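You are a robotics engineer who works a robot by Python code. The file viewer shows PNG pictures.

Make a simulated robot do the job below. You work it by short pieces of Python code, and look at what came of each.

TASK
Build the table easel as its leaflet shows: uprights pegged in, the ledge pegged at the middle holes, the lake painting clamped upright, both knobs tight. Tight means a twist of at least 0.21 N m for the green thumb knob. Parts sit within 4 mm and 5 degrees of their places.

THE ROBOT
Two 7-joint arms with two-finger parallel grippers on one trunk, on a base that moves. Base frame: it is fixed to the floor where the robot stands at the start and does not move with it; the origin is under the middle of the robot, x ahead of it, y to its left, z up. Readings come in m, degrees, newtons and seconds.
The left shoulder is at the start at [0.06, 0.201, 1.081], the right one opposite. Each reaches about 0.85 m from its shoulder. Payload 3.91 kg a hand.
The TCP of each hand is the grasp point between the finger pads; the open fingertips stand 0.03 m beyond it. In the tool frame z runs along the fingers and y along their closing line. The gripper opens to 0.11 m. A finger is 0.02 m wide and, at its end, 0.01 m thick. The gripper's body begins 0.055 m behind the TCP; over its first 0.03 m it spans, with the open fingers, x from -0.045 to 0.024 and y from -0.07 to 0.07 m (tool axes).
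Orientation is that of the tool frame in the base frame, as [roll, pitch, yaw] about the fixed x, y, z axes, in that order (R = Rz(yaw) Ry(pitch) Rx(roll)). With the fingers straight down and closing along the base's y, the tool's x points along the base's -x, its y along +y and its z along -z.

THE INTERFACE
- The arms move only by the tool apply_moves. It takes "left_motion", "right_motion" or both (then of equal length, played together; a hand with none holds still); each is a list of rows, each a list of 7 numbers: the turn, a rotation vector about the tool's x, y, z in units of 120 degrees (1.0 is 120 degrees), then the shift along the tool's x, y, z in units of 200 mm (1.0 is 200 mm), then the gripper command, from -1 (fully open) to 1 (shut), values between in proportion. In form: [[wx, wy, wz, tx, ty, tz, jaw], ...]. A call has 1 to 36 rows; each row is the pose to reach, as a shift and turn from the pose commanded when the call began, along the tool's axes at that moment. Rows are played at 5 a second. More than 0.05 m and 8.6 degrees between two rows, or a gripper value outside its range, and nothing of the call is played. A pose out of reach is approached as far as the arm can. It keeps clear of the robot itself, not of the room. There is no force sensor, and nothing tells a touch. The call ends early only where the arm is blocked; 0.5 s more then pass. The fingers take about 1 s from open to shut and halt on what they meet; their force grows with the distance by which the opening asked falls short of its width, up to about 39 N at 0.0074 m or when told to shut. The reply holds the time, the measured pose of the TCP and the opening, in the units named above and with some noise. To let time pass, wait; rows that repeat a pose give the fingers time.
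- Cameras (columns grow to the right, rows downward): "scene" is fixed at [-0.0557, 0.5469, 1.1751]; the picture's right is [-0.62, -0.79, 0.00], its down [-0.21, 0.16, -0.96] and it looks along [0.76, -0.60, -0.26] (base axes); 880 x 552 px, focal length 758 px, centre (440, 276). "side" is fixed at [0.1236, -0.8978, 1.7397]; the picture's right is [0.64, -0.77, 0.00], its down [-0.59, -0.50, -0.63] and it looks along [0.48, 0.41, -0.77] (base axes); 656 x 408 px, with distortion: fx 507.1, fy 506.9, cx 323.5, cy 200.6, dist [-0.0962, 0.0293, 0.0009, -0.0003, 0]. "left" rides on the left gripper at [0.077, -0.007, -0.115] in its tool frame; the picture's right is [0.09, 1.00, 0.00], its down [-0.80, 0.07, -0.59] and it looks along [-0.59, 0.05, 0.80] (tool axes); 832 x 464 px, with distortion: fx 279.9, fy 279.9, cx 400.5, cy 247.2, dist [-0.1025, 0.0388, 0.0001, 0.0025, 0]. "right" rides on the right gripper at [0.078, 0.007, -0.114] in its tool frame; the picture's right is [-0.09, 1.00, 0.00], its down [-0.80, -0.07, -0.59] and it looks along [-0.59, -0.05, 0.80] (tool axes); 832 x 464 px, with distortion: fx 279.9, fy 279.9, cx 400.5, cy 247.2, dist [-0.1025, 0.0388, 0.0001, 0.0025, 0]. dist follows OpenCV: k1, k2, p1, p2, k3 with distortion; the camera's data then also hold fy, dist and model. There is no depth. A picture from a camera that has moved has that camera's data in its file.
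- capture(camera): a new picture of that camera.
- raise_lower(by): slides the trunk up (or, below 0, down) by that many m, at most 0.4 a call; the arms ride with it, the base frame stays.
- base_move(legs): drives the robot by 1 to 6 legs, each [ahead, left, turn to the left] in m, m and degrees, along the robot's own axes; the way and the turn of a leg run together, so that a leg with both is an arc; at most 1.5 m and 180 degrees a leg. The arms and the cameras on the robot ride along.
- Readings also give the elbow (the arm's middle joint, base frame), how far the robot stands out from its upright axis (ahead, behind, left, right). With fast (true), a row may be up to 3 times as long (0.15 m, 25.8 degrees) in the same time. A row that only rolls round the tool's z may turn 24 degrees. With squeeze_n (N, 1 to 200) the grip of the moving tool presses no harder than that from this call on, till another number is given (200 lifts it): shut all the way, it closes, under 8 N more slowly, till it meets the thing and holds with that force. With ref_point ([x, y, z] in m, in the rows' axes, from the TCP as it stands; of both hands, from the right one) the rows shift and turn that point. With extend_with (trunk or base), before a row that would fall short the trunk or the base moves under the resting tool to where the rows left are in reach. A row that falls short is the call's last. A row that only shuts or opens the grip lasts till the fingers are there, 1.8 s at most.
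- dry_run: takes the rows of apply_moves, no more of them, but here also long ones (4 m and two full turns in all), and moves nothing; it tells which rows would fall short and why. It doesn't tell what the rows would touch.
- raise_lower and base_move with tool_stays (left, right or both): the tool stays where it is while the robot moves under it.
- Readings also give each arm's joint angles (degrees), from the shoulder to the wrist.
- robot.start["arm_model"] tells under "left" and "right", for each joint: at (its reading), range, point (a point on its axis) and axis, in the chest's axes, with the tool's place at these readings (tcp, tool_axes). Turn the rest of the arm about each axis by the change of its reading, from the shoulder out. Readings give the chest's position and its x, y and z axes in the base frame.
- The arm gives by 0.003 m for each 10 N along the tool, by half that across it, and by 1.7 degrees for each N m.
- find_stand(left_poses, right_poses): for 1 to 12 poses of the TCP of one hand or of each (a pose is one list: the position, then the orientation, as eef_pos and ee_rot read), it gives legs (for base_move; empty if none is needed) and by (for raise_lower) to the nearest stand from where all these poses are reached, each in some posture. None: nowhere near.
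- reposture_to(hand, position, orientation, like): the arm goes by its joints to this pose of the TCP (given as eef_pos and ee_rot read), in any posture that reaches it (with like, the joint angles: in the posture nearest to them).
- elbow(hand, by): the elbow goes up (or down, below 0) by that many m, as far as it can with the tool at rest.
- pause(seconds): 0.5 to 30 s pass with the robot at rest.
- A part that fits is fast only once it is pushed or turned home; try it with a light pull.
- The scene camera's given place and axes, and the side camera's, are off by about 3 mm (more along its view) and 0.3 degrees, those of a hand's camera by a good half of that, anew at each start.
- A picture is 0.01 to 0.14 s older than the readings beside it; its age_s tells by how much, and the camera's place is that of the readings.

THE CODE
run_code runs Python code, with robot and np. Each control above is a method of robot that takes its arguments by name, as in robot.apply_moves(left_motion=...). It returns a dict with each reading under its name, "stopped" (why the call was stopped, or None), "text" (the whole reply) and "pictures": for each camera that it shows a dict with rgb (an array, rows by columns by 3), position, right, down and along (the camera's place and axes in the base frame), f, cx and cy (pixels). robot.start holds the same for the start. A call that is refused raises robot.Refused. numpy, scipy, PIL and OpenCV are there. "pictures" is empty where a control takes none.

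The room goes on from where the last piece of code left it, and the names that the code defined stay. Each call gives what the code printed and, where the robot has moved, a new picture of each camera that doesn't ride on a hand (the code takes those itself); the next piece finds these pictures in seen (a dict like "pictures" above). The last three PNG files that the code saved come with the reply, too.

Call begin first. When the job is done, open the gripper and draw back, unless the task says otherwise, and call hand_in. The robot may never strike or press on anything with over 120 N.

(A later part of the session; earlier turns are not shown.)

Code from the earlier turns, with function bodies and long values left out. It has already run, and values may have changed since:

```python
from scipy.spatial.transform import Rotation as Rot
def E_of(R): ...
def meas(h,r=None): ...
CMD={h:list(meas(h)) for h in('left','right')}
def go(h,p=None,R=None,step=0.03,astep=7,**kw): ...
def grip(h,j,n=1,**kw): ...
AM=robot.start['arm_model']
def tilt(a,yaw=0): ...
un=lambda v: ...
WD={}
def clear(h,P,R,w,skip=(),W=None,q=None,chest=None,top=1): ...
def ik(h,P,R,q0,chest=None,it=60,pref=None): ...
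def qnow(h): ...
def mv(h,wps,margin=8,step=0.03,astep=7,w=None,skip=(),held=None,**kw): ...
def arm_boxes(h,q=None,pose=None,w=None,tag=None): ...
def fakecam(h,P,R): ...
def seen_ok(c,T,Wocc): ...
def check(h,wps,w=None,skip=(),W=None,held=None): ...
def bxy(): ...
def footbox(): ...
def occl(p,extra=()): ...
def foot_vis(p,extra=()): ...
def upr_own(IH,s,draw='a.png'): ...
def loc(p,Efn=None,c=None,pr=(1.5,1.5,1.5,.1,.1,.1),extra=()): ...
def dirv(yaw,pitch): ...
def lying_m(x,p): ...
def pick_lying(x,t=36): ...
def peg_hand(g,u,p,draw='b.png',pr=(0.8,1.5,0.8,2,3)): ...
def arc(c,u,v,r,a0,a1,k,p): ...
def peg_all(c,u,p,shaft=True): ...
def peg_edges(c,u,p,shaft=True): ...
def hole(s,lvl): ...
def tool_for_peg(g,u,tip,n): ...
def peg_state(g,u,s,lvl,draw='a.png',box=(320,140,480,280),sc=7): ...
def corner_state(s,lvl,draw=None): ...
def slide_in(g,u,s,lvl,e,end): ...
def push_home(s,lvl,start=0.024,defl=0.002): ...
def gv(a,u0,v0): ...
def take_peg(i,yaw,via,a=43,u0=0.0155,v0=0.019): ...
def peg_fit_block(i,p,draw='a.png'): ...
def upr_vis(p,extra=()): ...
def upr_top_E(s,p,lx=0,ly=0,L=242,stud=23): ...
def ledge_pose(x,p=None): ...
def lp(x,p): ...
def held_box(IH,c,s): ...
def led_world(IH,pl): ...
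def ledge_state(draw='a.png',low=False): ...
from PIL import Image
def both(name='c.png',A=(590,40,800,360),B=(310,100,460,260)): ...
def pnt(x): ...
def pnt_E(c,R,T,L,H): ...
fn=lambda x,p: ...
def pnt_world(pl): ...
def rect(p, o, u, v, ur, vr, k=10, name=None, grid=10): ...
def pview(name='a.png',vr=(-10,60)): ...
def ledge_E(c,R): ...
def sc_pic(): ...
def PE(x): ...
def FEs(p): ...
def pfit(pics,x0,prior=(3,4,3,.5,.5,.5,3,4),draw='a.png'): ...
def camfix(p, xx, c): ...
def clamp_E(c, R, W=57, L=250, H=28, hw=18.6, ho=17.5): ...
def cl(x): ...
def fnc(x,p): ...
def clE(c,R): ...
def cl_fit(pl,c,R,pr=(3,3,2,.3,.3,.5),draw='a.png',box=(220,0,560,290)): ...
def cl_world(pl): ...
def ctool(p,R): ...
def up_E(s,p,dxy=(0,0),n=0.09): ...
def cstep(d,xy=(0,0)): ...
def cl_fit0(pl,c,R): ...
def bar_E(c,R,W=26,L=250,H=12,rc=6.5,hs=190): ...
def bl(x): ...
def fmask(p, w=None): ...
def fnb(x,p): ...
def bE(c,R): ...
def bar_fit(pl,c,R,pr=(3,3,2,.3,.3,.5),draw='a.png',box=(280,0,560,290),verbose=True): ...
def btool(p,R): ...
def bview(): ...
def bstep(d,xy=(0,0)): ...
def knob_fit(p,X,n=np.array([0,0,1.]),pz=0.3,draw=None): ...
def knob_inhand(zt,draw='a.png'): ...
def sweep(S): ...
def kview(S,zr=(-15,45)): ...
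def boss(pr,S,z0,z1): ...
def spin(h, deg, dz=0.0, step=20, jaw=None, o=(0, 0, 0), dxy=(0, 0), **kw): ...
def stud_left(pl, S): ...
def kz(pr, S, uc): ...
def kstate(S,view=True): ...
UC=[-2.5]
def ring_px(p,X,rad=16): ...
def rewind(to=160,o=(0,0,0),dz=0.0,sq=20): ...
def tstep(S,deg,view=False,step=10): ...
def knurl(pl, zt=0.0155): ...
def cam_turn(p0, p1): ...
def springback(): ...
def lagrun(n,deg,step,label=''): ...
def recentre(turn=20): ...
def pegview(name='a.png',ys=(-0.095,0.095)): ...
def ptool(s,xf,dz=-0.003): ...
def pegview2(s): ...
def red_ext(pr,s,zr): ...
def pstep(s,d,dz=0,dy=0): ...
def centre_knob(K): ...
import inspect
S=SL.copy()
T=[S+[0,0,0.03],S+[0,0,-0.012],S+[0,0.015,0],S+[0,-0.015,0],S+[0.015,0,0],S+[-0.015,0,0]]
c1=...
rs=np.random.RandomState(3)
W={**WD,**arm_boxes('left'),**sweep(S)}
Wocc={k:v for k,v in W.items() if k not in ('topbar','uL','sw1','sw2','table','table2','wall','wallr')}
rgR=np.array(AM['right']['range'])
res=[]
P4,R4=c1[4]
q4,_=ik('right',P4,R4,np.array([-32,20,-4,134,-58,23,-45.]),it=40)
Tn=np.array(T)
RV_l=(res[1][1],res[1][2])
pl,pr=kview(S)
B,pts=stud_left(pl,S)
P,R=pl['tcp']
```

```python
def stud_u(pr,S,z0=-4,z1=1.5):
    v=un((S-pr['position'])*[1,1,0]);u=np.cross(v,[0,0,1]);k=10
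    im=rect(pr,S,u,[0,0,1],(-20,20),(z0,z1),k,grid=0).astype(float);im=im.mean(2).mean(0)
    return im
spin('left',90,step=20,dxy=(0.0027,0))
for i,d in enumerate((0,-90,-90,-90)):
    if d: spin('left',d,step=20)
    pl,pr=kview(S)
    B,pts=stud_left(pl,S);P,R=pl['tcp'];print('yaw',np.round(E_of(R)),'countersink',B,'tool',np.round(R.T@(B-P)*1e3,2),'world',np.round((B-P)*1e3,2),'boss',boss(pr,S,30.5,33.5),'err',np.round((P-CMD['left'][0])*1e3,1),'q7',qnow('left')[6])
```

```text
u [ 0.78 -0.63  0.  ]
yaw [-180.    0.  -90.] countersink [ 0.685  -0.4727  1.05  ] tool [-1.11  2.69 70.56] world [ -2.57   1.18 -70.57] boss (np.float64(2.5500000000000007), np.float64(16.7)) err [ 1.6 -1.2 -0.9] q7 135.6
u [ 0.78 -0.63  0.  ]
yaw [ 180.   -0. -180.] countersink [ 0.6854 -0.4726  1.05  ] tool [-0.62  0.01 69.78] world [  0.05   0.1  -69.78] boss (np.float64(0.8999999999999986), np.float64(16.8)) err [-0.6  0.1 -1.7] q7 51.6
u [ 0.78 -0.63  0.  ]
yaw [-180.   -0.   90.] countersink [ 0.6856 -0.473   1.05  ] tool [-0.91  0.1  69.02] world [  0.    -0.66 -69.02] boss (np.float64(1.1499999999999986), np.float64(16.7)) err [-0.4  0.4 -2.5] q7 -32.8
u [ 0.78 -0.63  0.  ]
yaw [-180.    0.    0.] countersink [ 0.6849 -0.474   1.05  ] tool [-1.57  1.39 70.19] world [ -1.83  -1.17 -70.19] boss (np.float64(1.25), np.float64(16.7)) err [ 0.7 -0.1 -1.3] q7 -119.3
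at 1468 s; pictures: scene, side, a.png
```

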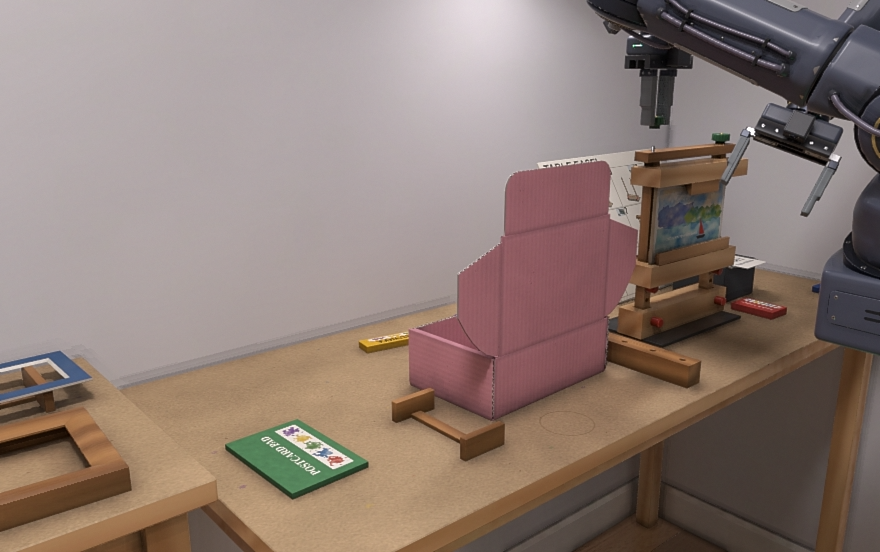

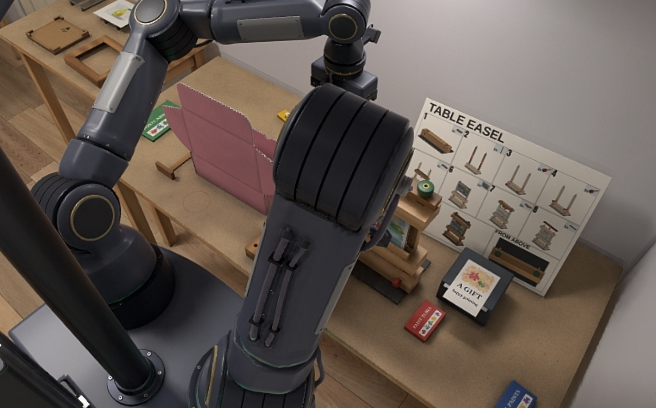

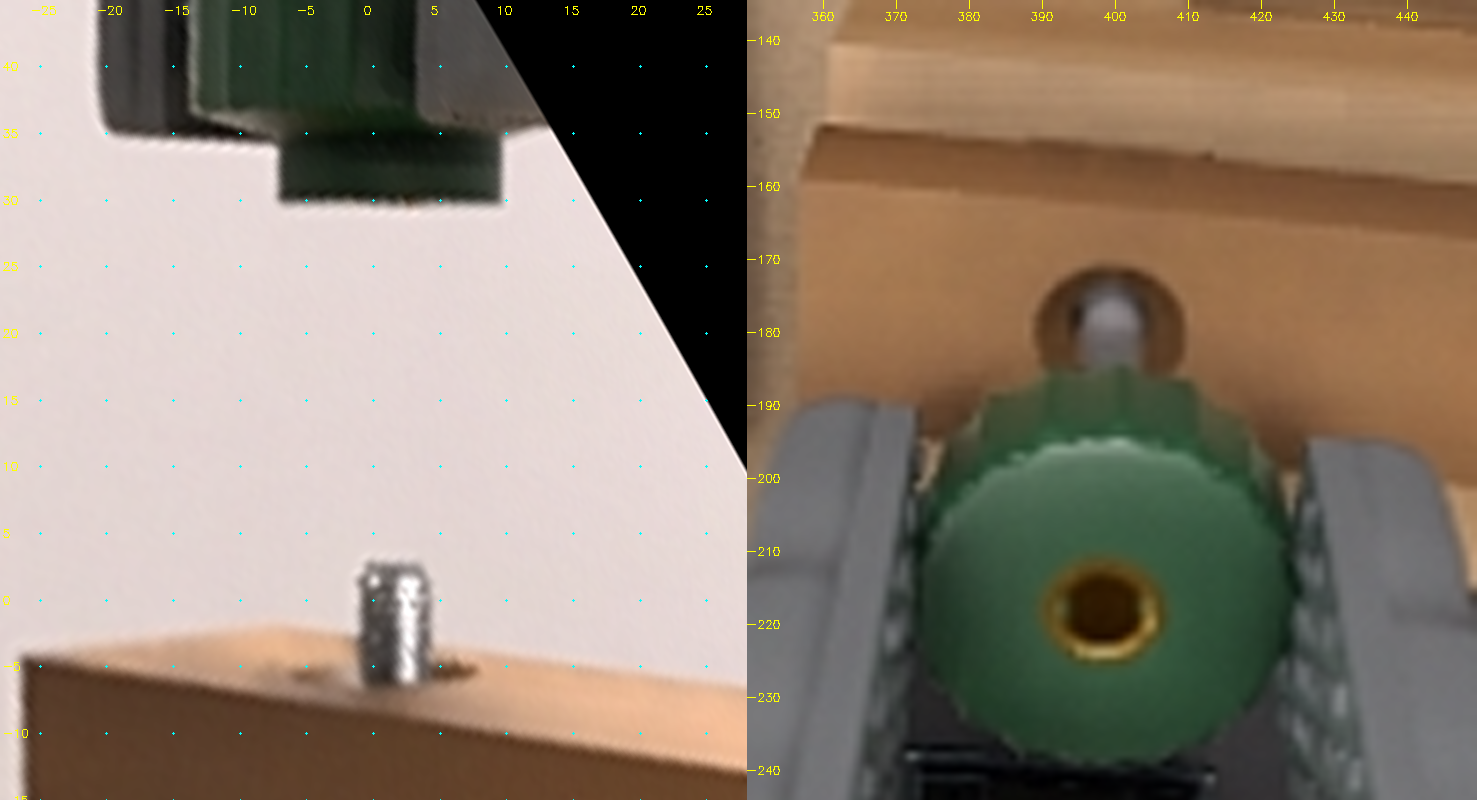

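```python
deg=(160-qnow('left')[6])/0.943
spin('left',deg,step=20,dxy=(-0.0002,-0.001),dz=-0.015)
print(np.round(qnow('left')))
spin('left',-40,step=10,dz=-0.008)
pl,pr=kview(S,(-15,30));print(boss(pr,S,7.5,10.5))
P,R=pl['tcp'];print(np.round((P-CMD['left'][0])*1e3,1),np.round((CMD['left'][0]-S)*1e3,1),E_of(R))
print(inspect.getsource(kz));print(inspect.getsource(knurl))
```

```text
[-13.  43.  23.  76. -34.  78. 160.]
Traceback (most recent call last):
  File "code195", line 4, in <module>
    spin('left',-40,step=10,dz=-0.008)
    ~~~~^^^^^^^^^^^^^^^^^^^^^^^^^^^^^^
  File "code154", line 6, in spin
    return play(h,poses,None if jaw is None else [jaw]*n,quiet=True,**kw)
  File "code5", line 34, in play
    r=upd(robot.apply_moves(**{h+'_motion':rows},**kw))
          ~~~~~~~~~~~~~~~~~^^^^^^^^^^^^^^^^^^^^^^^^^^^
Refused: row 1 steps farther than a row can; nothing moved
at 1472 s; pictures: scene, side
```

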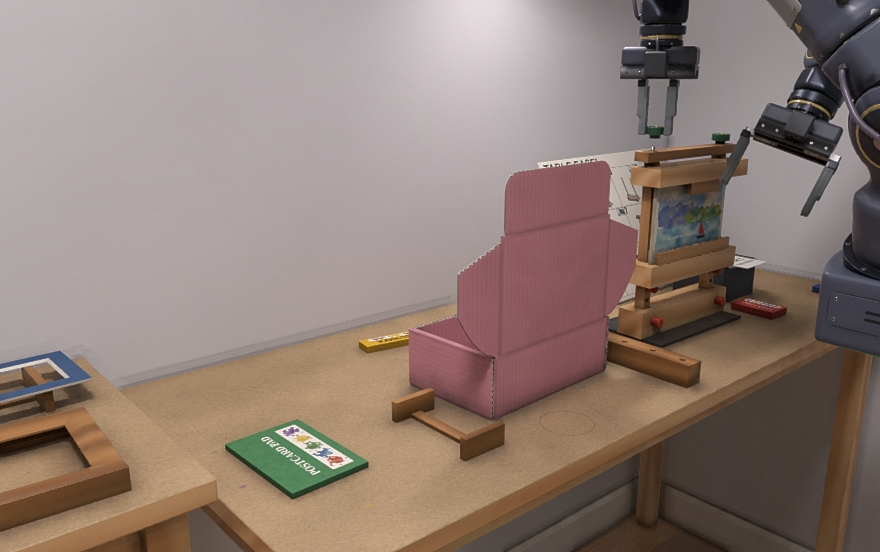

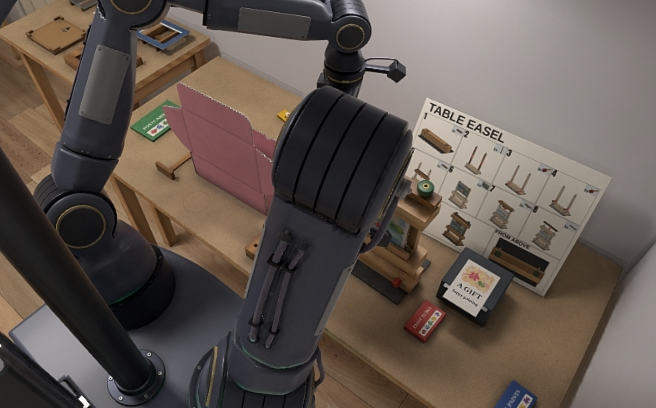

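```python
spin('left',-40,step=8,dz=-0.008)
pl,pr=kview(S,(-15,30));print(boss(pr,S,7.5,10.5))
P,R=pl['tcp'];print(np.round((P-CMD['left'][0])*1e3,1),np.round((CMD['left'][0]-S)*1e3,1),E_of(R))
```

```text
u [ 0.78 -0.63  0.  ]
(np.float64(1.3000000000000007), np.float64(16.8))
[-0.3  0.4 -2.3] [ 2.5 -1.  40. ] [ 179.7979    0.2663 -103.8586]
at 1474 s; pictures: scene, side, a.png
```

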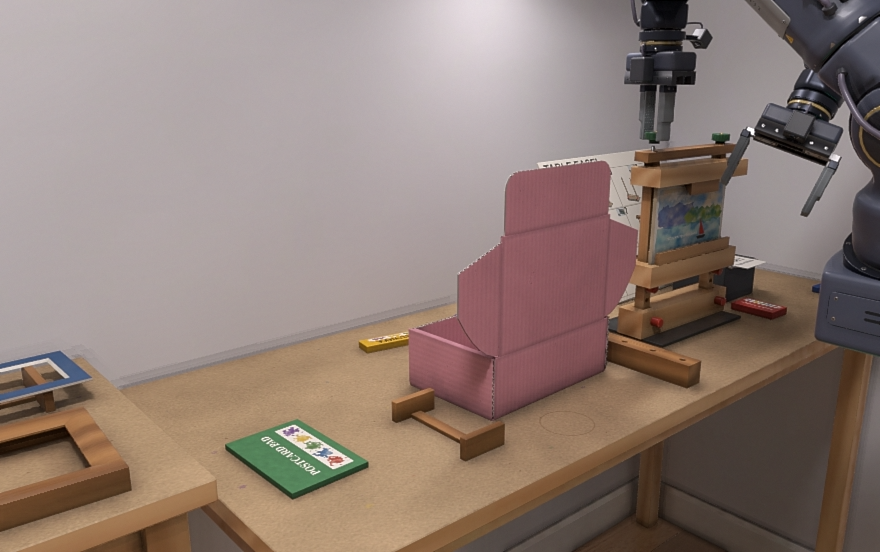

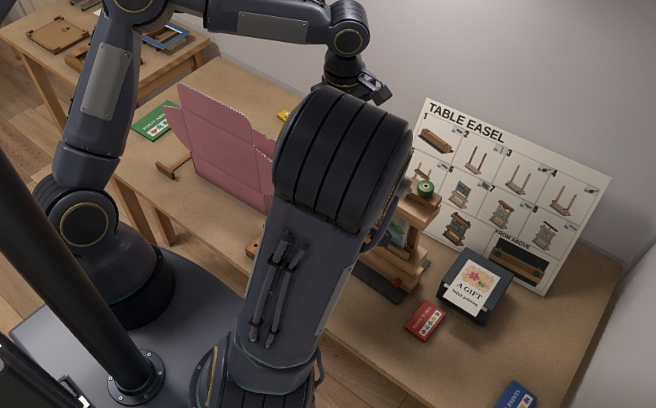

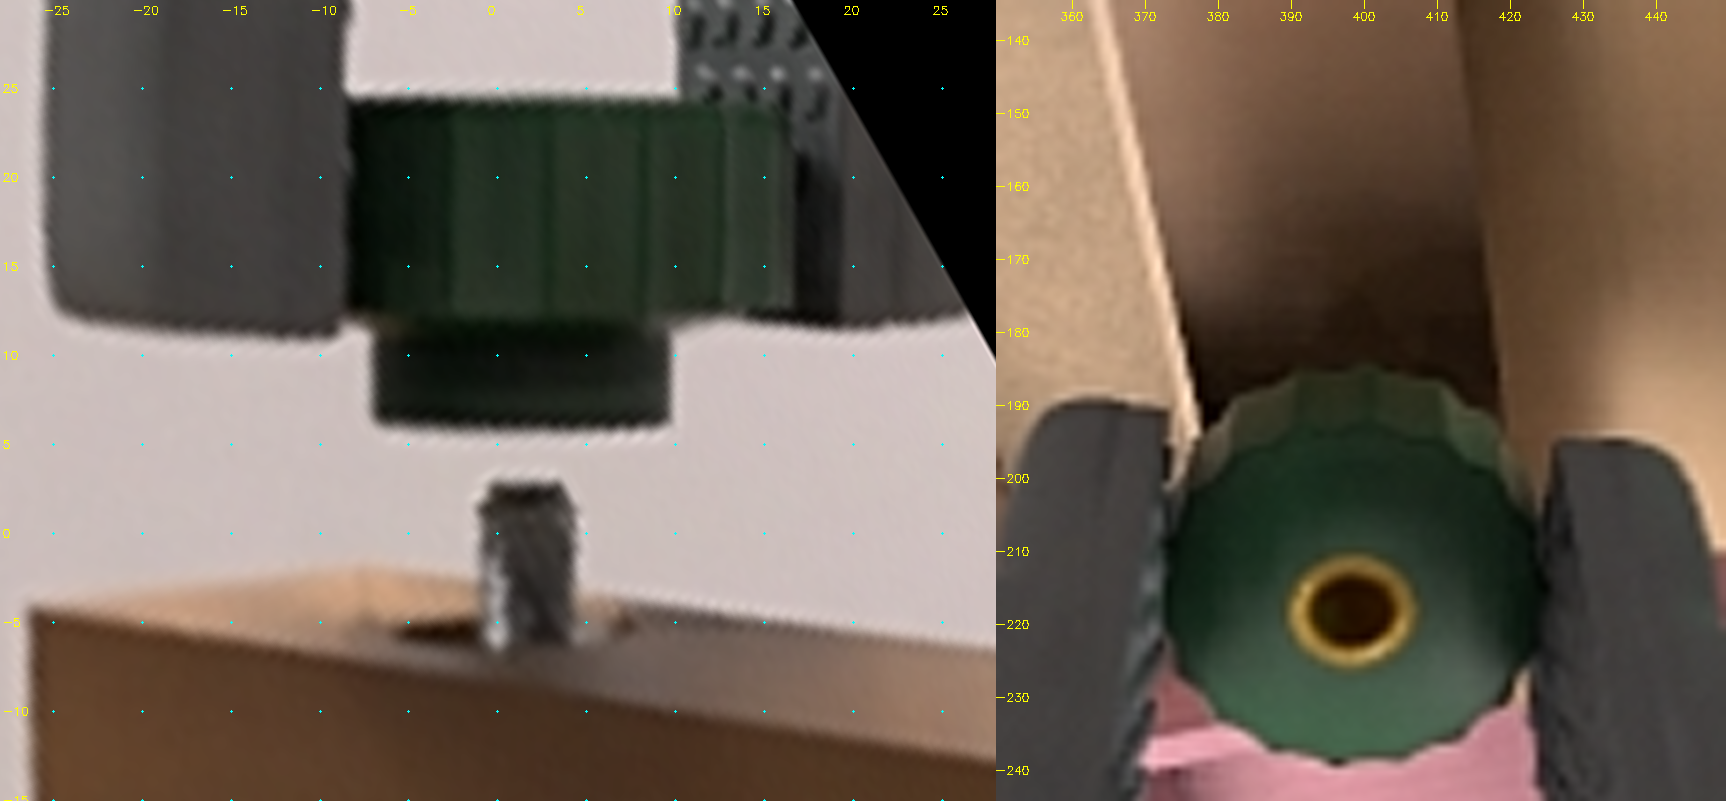

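```python
UC[0]=1.7
def kz(pr,S,uc):
    v=un((S-pr['position'])*[1,1,0]);u=np.cross(v,[0,0,1]);k=10
    im=rect(pr,S,u,[0,0,1],(uc-7.5,uc-4.5),(-10,9),k,grid=0).astype(float).mean(2).mean(1);g=np.gradient(im)
    return 9-np.argmax(g)/k
print(kz(pr,S,UC[0]))
spin('left',-40,step=8,dz=-0.005,dxy=(0.0002,-0.0002))
pl,pr=kstate(S);Image.open('a.png').save('b.png')
spin('left',-24,step=8,dz=-0.003)
pl,pr=kstate(S)
```

```text
5.9
u [ 0.78 -0.63  0.  ]
q7 87.6 cmd z 35.0 err [-0.3 -1.7 -1.6] [-0.4 -0.7 -1.2] rot err [-0.4  -0.1  -0.22] -0.25 boss z 1.7 ring [-0.14  0.57 15.5 ] w 0.0282
u [ 0.78 -0.63  0.  ]
q7 64.5 cmd z 32.0 err [-0.6 -0.2 -0.4] [ 0.4 -0.2 -2.1] rot err [-0.2   0.1  -0.12] -0.2 boss z -2.3 ring [-0.01  0.62 15.5 ] w 0.0282
at 1479 s; pictures: scene, side, b.png, a.png
```

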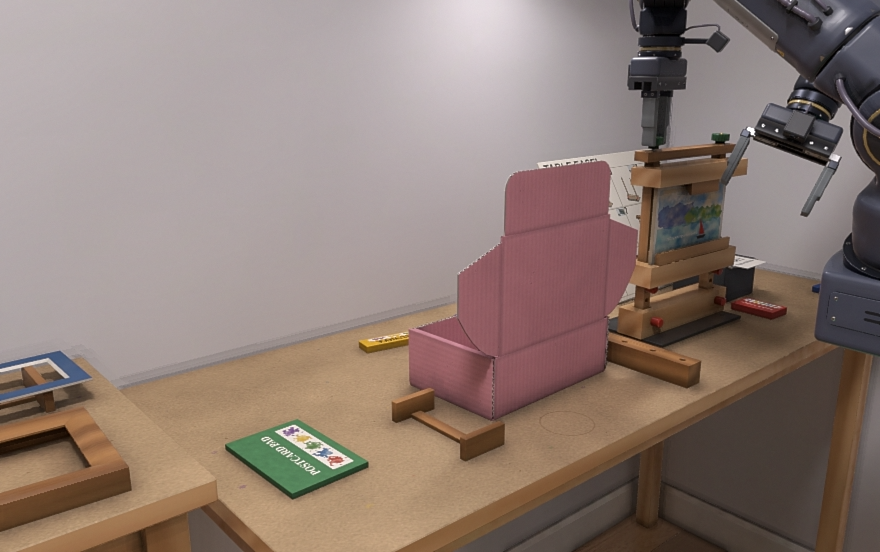

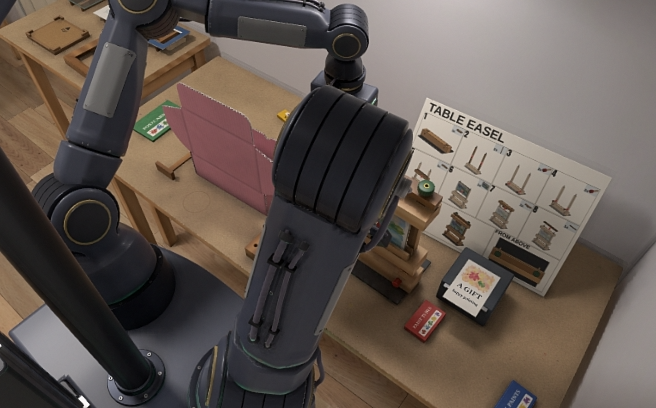

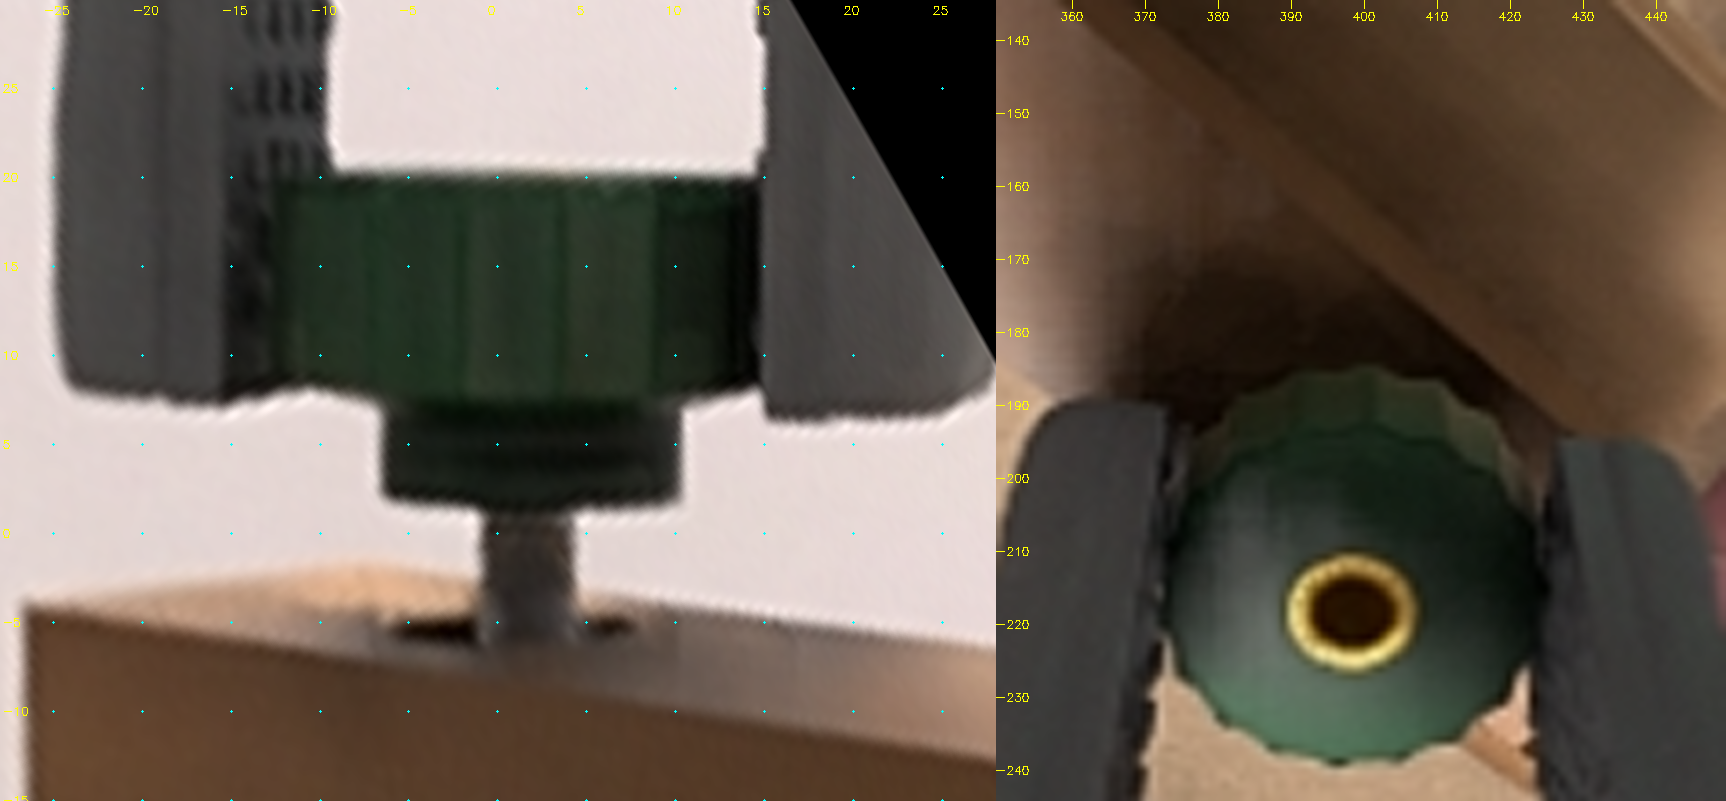

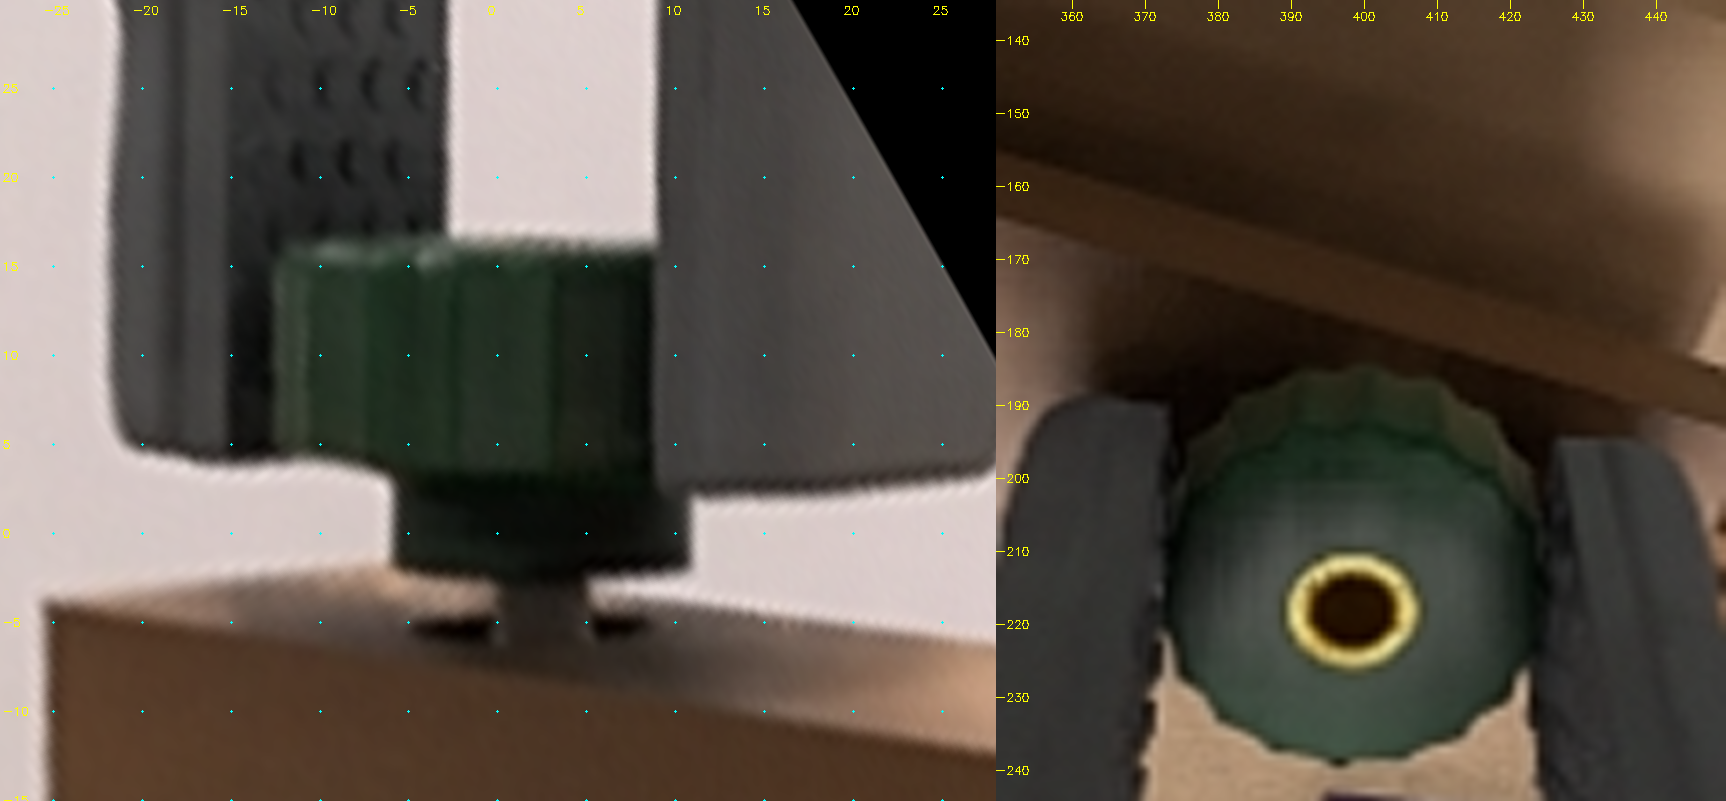

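```python
def pegpx(name=None):
    p=sc_pic();im=p['rgb'].astype(float);a=im[282:298,636:672];red=(a[...,0]>1.9*a[...,1])&(a[...,0]>1.6*a[...,2])&(a[...,0]>55)
    cols=np.where(red.sum(0)>=2)[0]
    if name: Image.fromarray(p['rgb'][130:350,600:780]).resize((900,1100),Image.BICUBIC).save(name)
    return (cols.min()+636,cols.max()+636) if len(cols) else None
print(pegpx('b.png'))
spin('left',-32,step=8,dz=-0.0012)
pl,pr=kstate(S,False)
for i in range(3):
    tstep(S,65,view=(i==2))
```

```text
(np.int64(647), np.int64(656))
q7 34.4 cmd z 30.8 err [-0.7 -0.3 -0.1] [-1.3 -0.1 -0.2] rot err [-0.1   0.3   0.08] 0.05 boss z -2.6 ring [-0.01  0.67 15.5 ] w 0.0282
q7 -26.5 err [-1.3 -0.5 -0.1] lag 0.12 0.04 boss z -2.8 knurl -9.8 w 0.0282
q7 -89.2 err [-0.4 -0.1 -0.2] lag 0.12 0.08 boss z -2.9 knurl 7.8 w 0.0282
u [ 0.78 -0.63  0.  ]
q7 -152.2 err [-0.5 -0.5 -0.4] lag 0.22 0.17 boss z -3.2 knurl -7.4 w 0.0282
at 1490 s; pictures: scene, side, b.png, a.png
```

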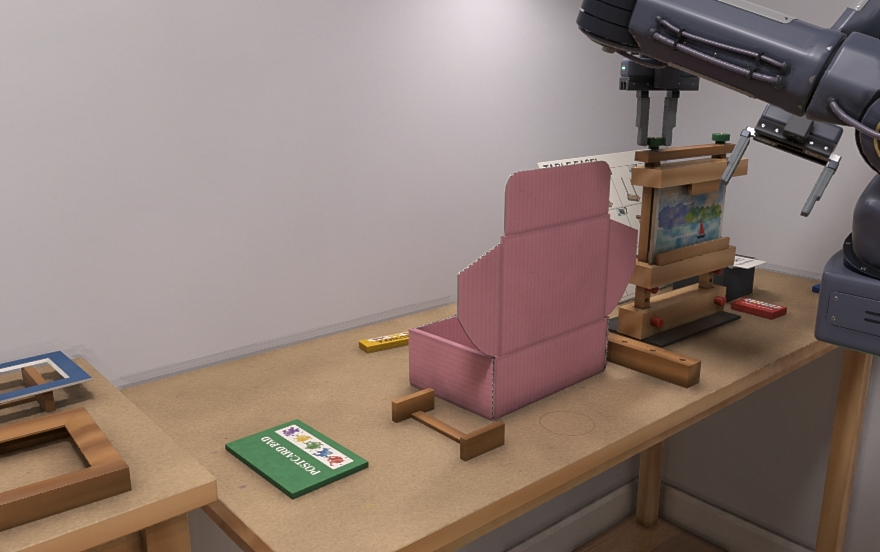

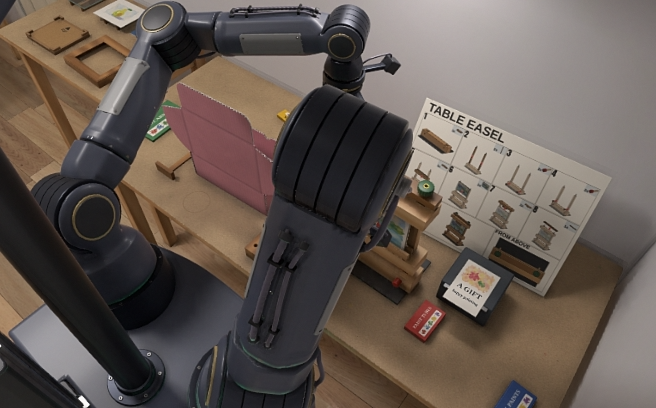

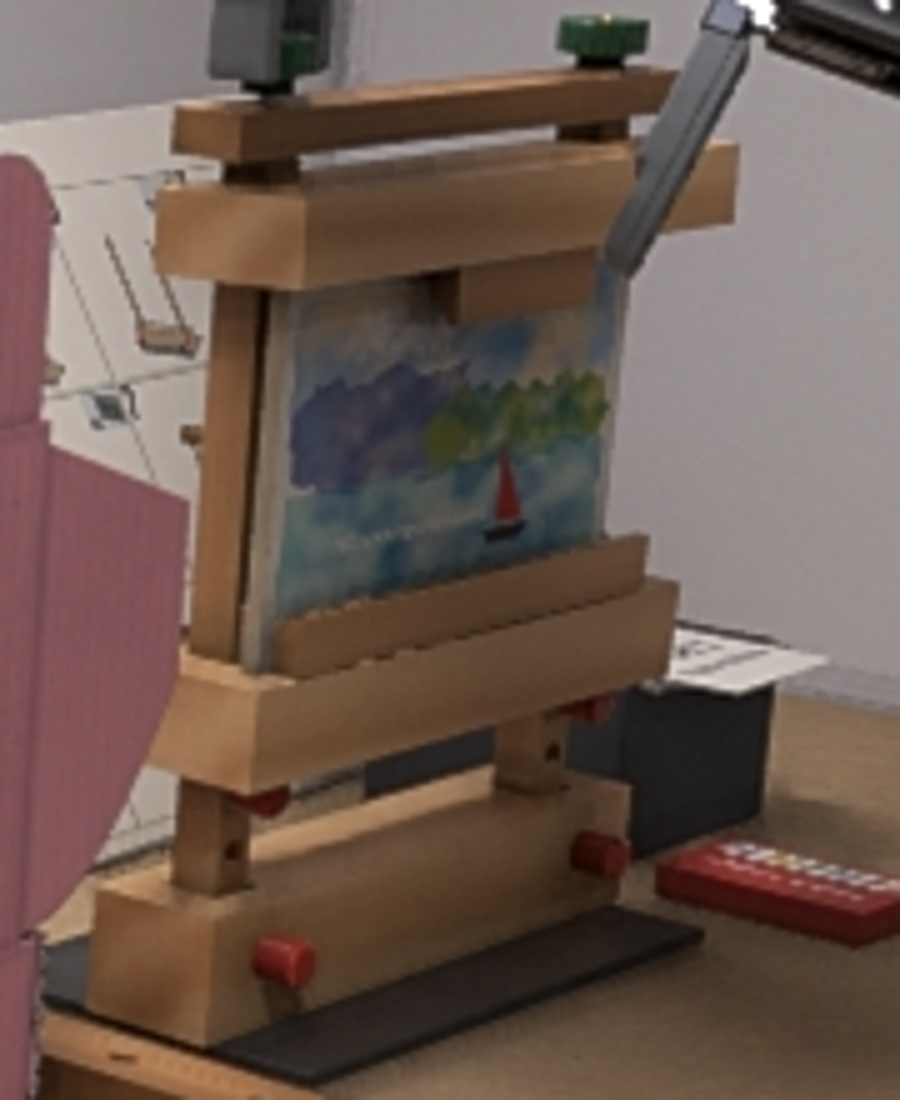

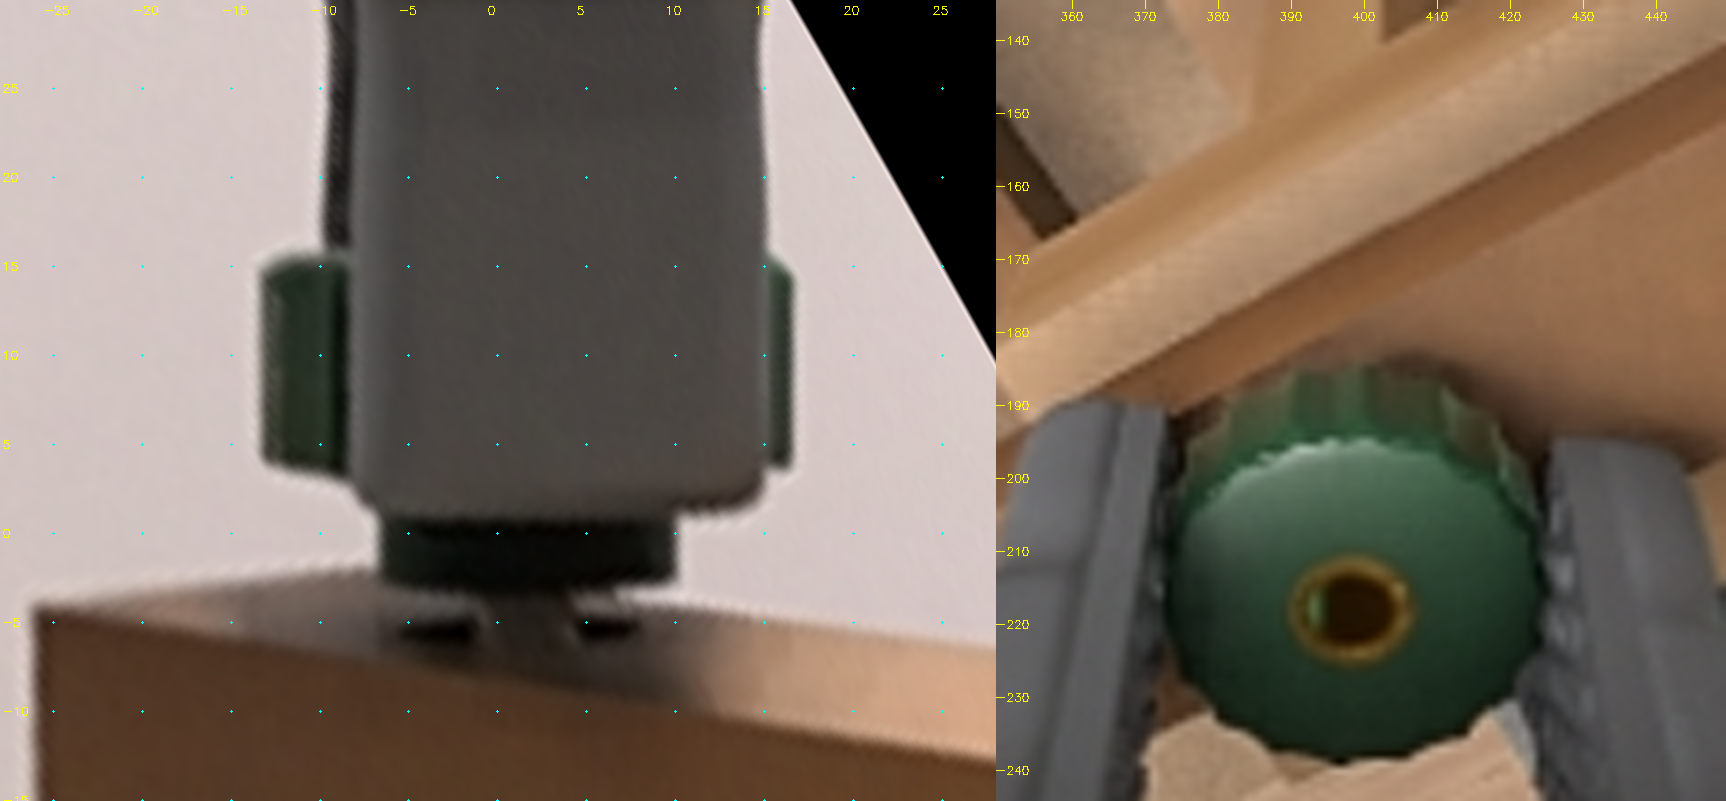

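```python
def stroke(total=300,n=4,sq=15,view=True):
    rewind(to=162); recentre(-16)
    grip('left',1,squeeze_n=sq,quiet=True)
    for i in range(n):
        lag,pl,pr=tstep(S,total/n,view=(view and i==n-1))
        if lag>0.35: break
    print('peg',pegpx(),'cmd',np.round((CMD['left'][0]-S)*1e3,1))
print('peg',pegpx())
stroke(312,4)
```

```text
peg (np.int64(646), np.int64(656))
open: ring [-1.77  0.79 15.5 ] q [-12.  44.  24.  78. -35.  75. 163.]
ring [-1.68  0.84 15.5 ] -> [-0.09  0.2  15.5 ]
q7 76.7 err [-0.8 -0.1 -0.6] lag 0.23 0.26 boss z -3.5 knurl 2.2 w 0.0288
q7 3.1 err [-1.2 -0.2 -1.1] lag 0.13 0.02 boss z -3.7 knurl 8.8 w 0.0288
q7 -71.3 err [-1.2  0.3 -0.9] lag 0.03 -0.02 boss z -3.8 knurl 5.7 w 0.0288
u [ 0.78 -0.63  0.  ]
q7 -147.1 err [-0.1  0.3 -1.5] lag 0.13 0.03 boss z -4.0 knurl 8.4 w 0.0288
peg (np.int64(647), np.int64(656)) cmd [ 1.9 -0.1 29.4]
at 1512 s; pictures: scene, side, a.png
```

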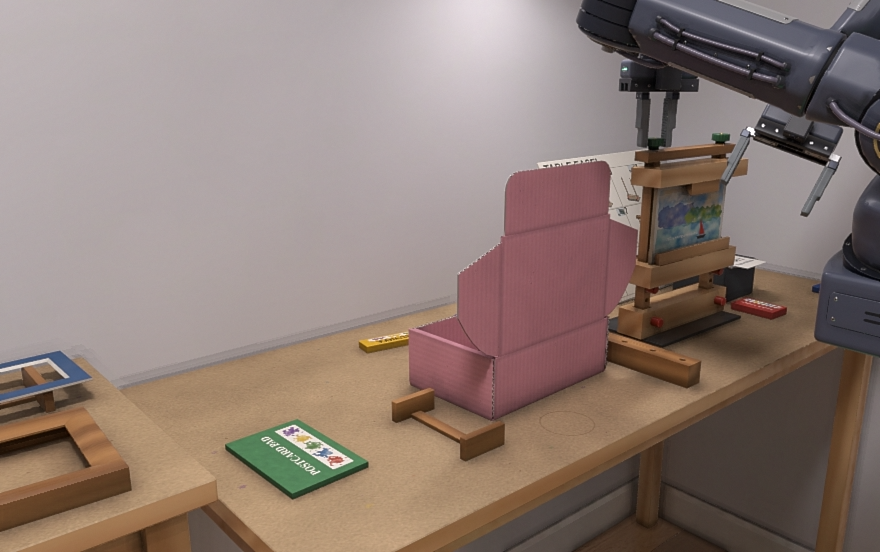

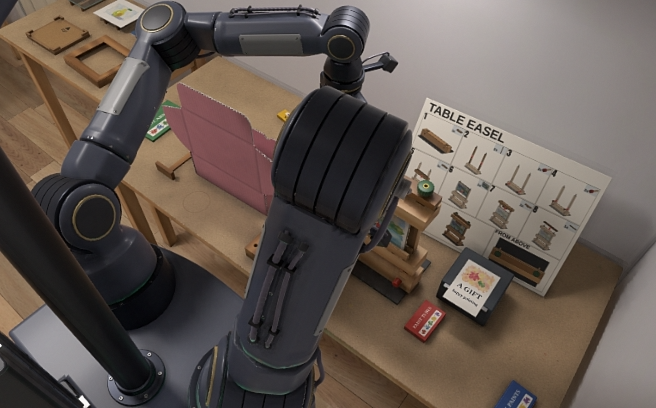

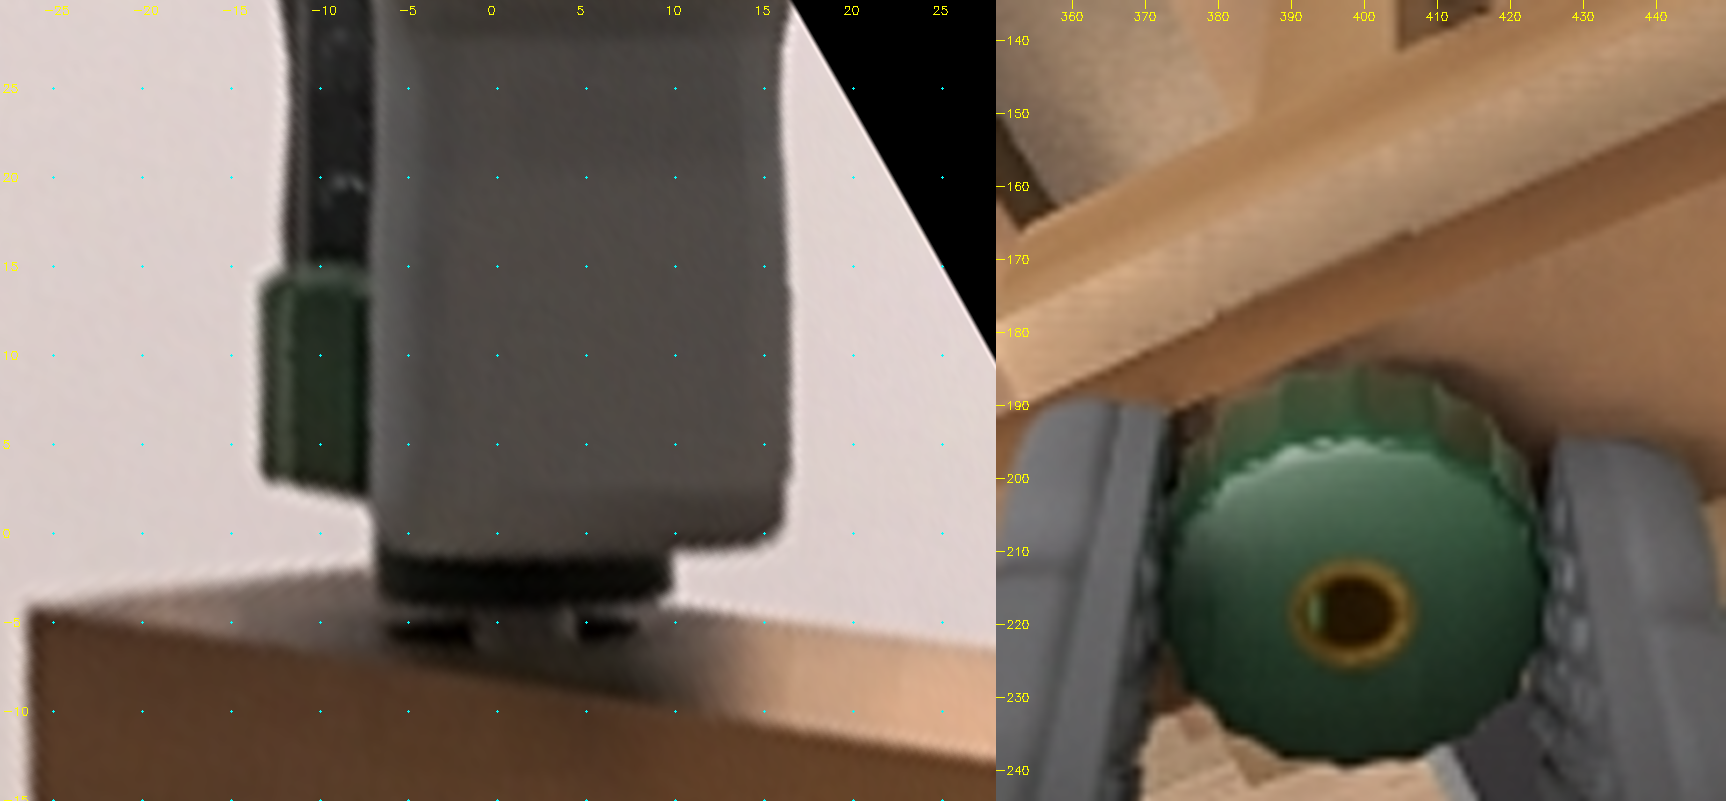

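```python
stroke(312,4,view=False)
stroke(312,4)
```

```text
open: ring [-0.65  0.35 15.5 ] q [-12.  44.  24.  78. -35.  75. 163.]
ring [-0.69  0.37 15.5 ] -> [ 0.36  0.35 15.5 ]
q7 76.5 err [-1.4 -0.6 -1.5] lag 0.14 0.07 boss z -4.3 knurl -6.3 w 0.0283
q7 3.1 err [-0.6 -0.1 -0.4] lag -0.06 -0.16 boss z -6.3 knurl -1.7 w 0.0283
q7 -71.6 err [ 0.2 -0.4 -0.6] lag 0.04 -0.06 boss z -6.2 knurl -4.6 w 0.0283
q7 -146.9 err [-0.  -0.5 -1.2] lag 0.14 0.16 boss z -6.3 knurl -0.6 w 0.0282
peg (np.int64(647), np.int64(657)) cmd [ 1.9  0.4 28.5]
open: ring [-0.8  -0.02 15.5 ] q [-12.  44.  24.  78. -35.  75. 163.]
ring [-0.85 -0.01 15.5 ] -> [-0.15  0.88 15.5 ]
q7 76.1 err [ 0.1 -0.5 -1.3] lag -0.07 -0.19 boss z -7.7 knurl 5.9 w 0.0289
q7 3.1 err [-1.9 -1.5 -1.4] lag -0.27 0.05 boss z -8.0 knurl -7.0 w 0.0289
q7 -71.8 err [-0.  -0.9 -0.9] lag -0.37 -0.35 boss z -7.5 knurl 7.1 w 0.0289
u [ 0.78 -0.63  0.  ]
q7 -146.9 err [-0.5 -1.1 -0.9] lag 0.13 0.11 boss z -7.5 knurl -8.6 w 0.0289
peg (np.int64(647), np.int64(657)) cmd [ 2.2  1.2 27.7]
at 1554 s; pictures: scene, side, a.png
```

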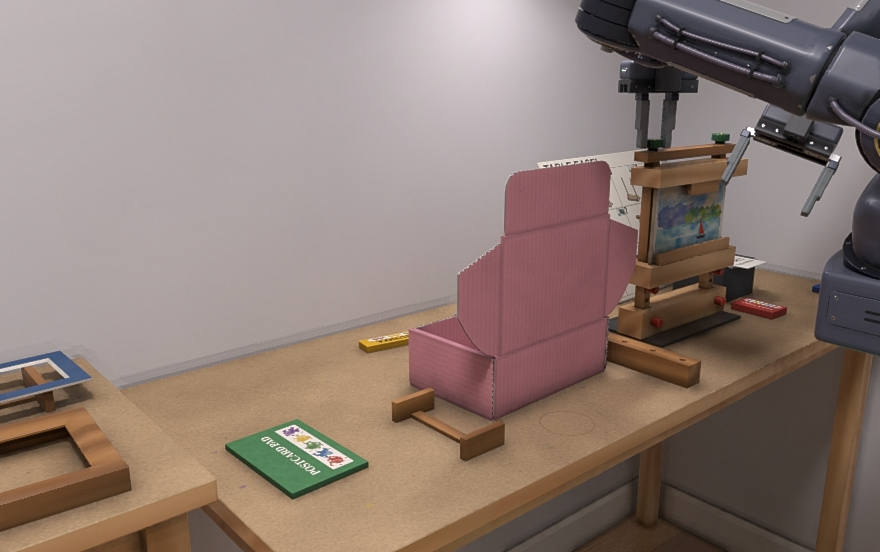

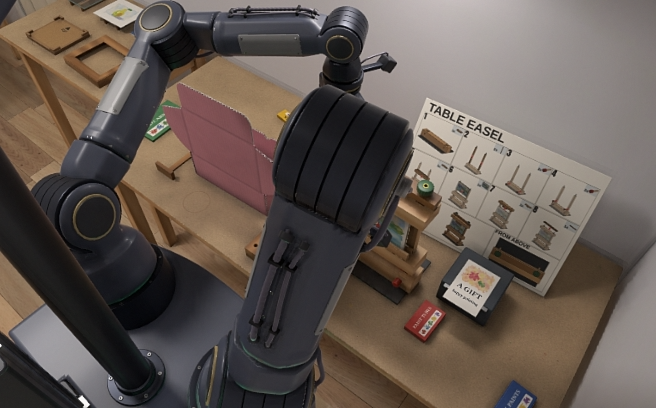

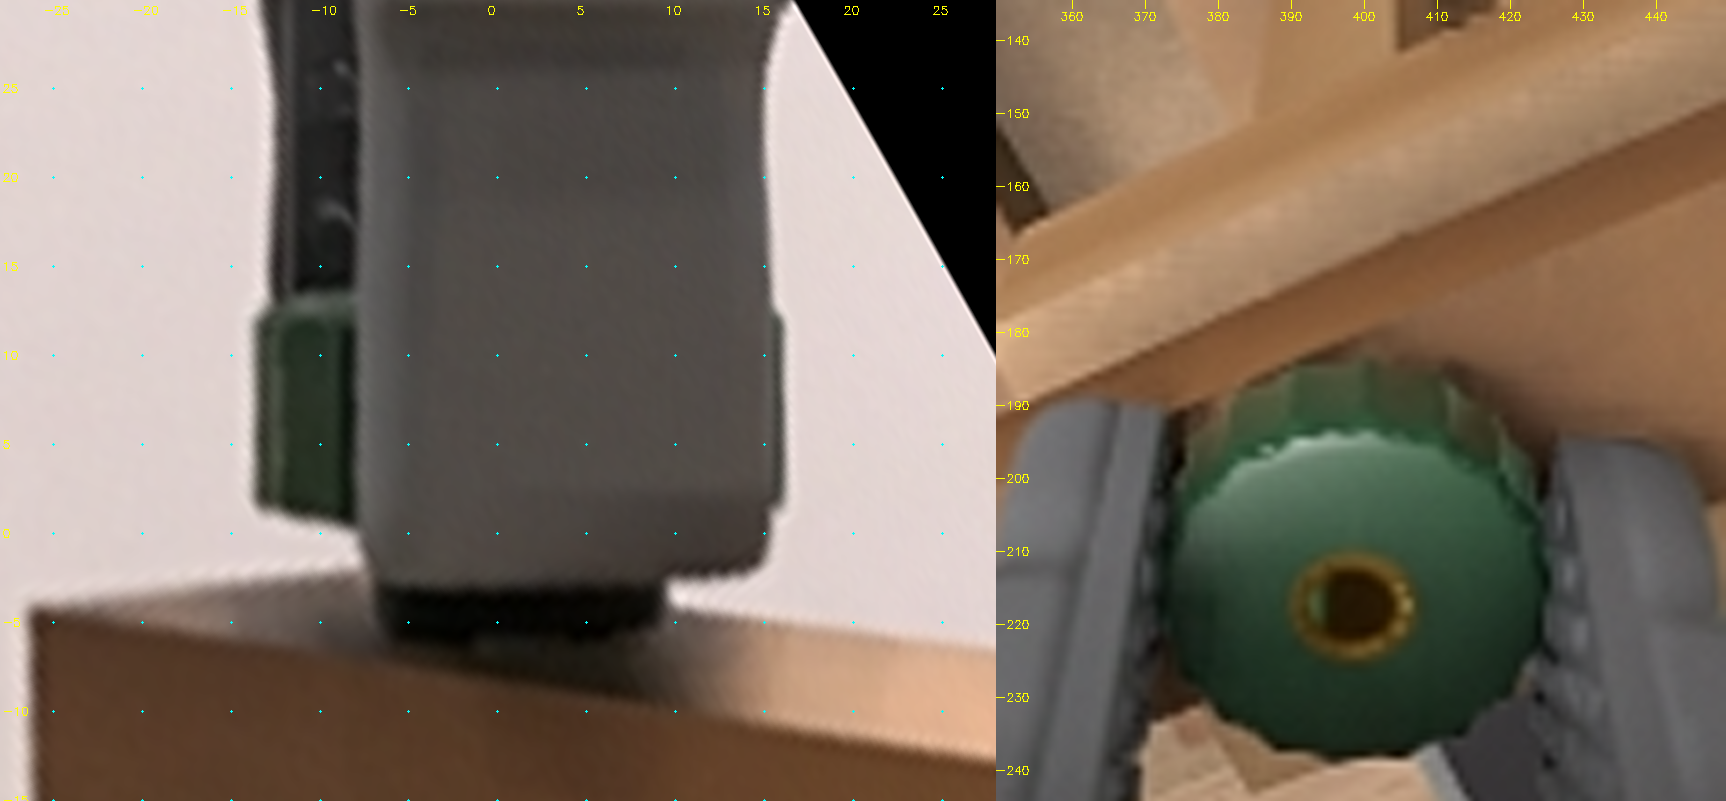

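```python
rewind(to=162,dz=0.001); recentre(-16)
print('cmd',np.round((CMD['left'][0]-S)*1e3,1))
grip('left',1,squeeze_n=20,quiet=True)
for i in range(8):
    lag,pl,pr=tstep(S,39,view=(i==7))
    if lag>0.45: break
print('peg',pegpx(),'cmd',np.round((CMD['left'][0]-S)*1e3,1))
```

```text
open: ring [ 0.48  1.28 15.5 ] q [-11.  44.  25.  78. -36.  75. 163.]
ring [ 0.47  1.27 15.5 ] -> [ 0.4   0.79 15.5 ]
cmd [ 2.   0.4 28.7]
q7 113.1 err [-1.5 -0.3 -1. ] lag 0.16 -0.13 boss z -7.8 knurl -4.2 w 0.0282
q7 76.4 err [-1.6 -0.8 -1.3] lag -0.14 -0.16 boss z -7.9 knurl -5.9 w 0.0281
q7 40.0 err [-1.3 -0.7 -1.3] lag 0.06 0.04 boss z -7.8 knurl -9.6 w 0.0281
q7 2.8 err [-0.  -0.8 -1.4] lag 0.16 0.12 boss z -7.5 knurl 2.0 w 0.0281
q7 -34.0 err [-0.1 -0.6 -0.5] lag 0.06 0.06 boss z -7.8 knurl -0.0 w 0.0281
q7 -71.1 err [-0.9 -0.4 -0.9] lag 0.36 0.23 boss z -7.5 knurl -0.3 w 0.0281
q7 -108.9 err [-0.8  0.3 -0.8] lag 0.16 0.26 boss z -7.5 knurl 1.7 w 0.0281
u [ 0.78 -0.63  0.  ]
q7 -146.8 err [-1.8 -0.4 -0.8] lag 0.16 0.17 boss z -7.8 knurl 3.3 w 0.0281
peg (np.int64(648), np.int64(659)) cmd [ 2.   0.4 27.8]
at 1582 s; pictures: scene, side, a.png
```

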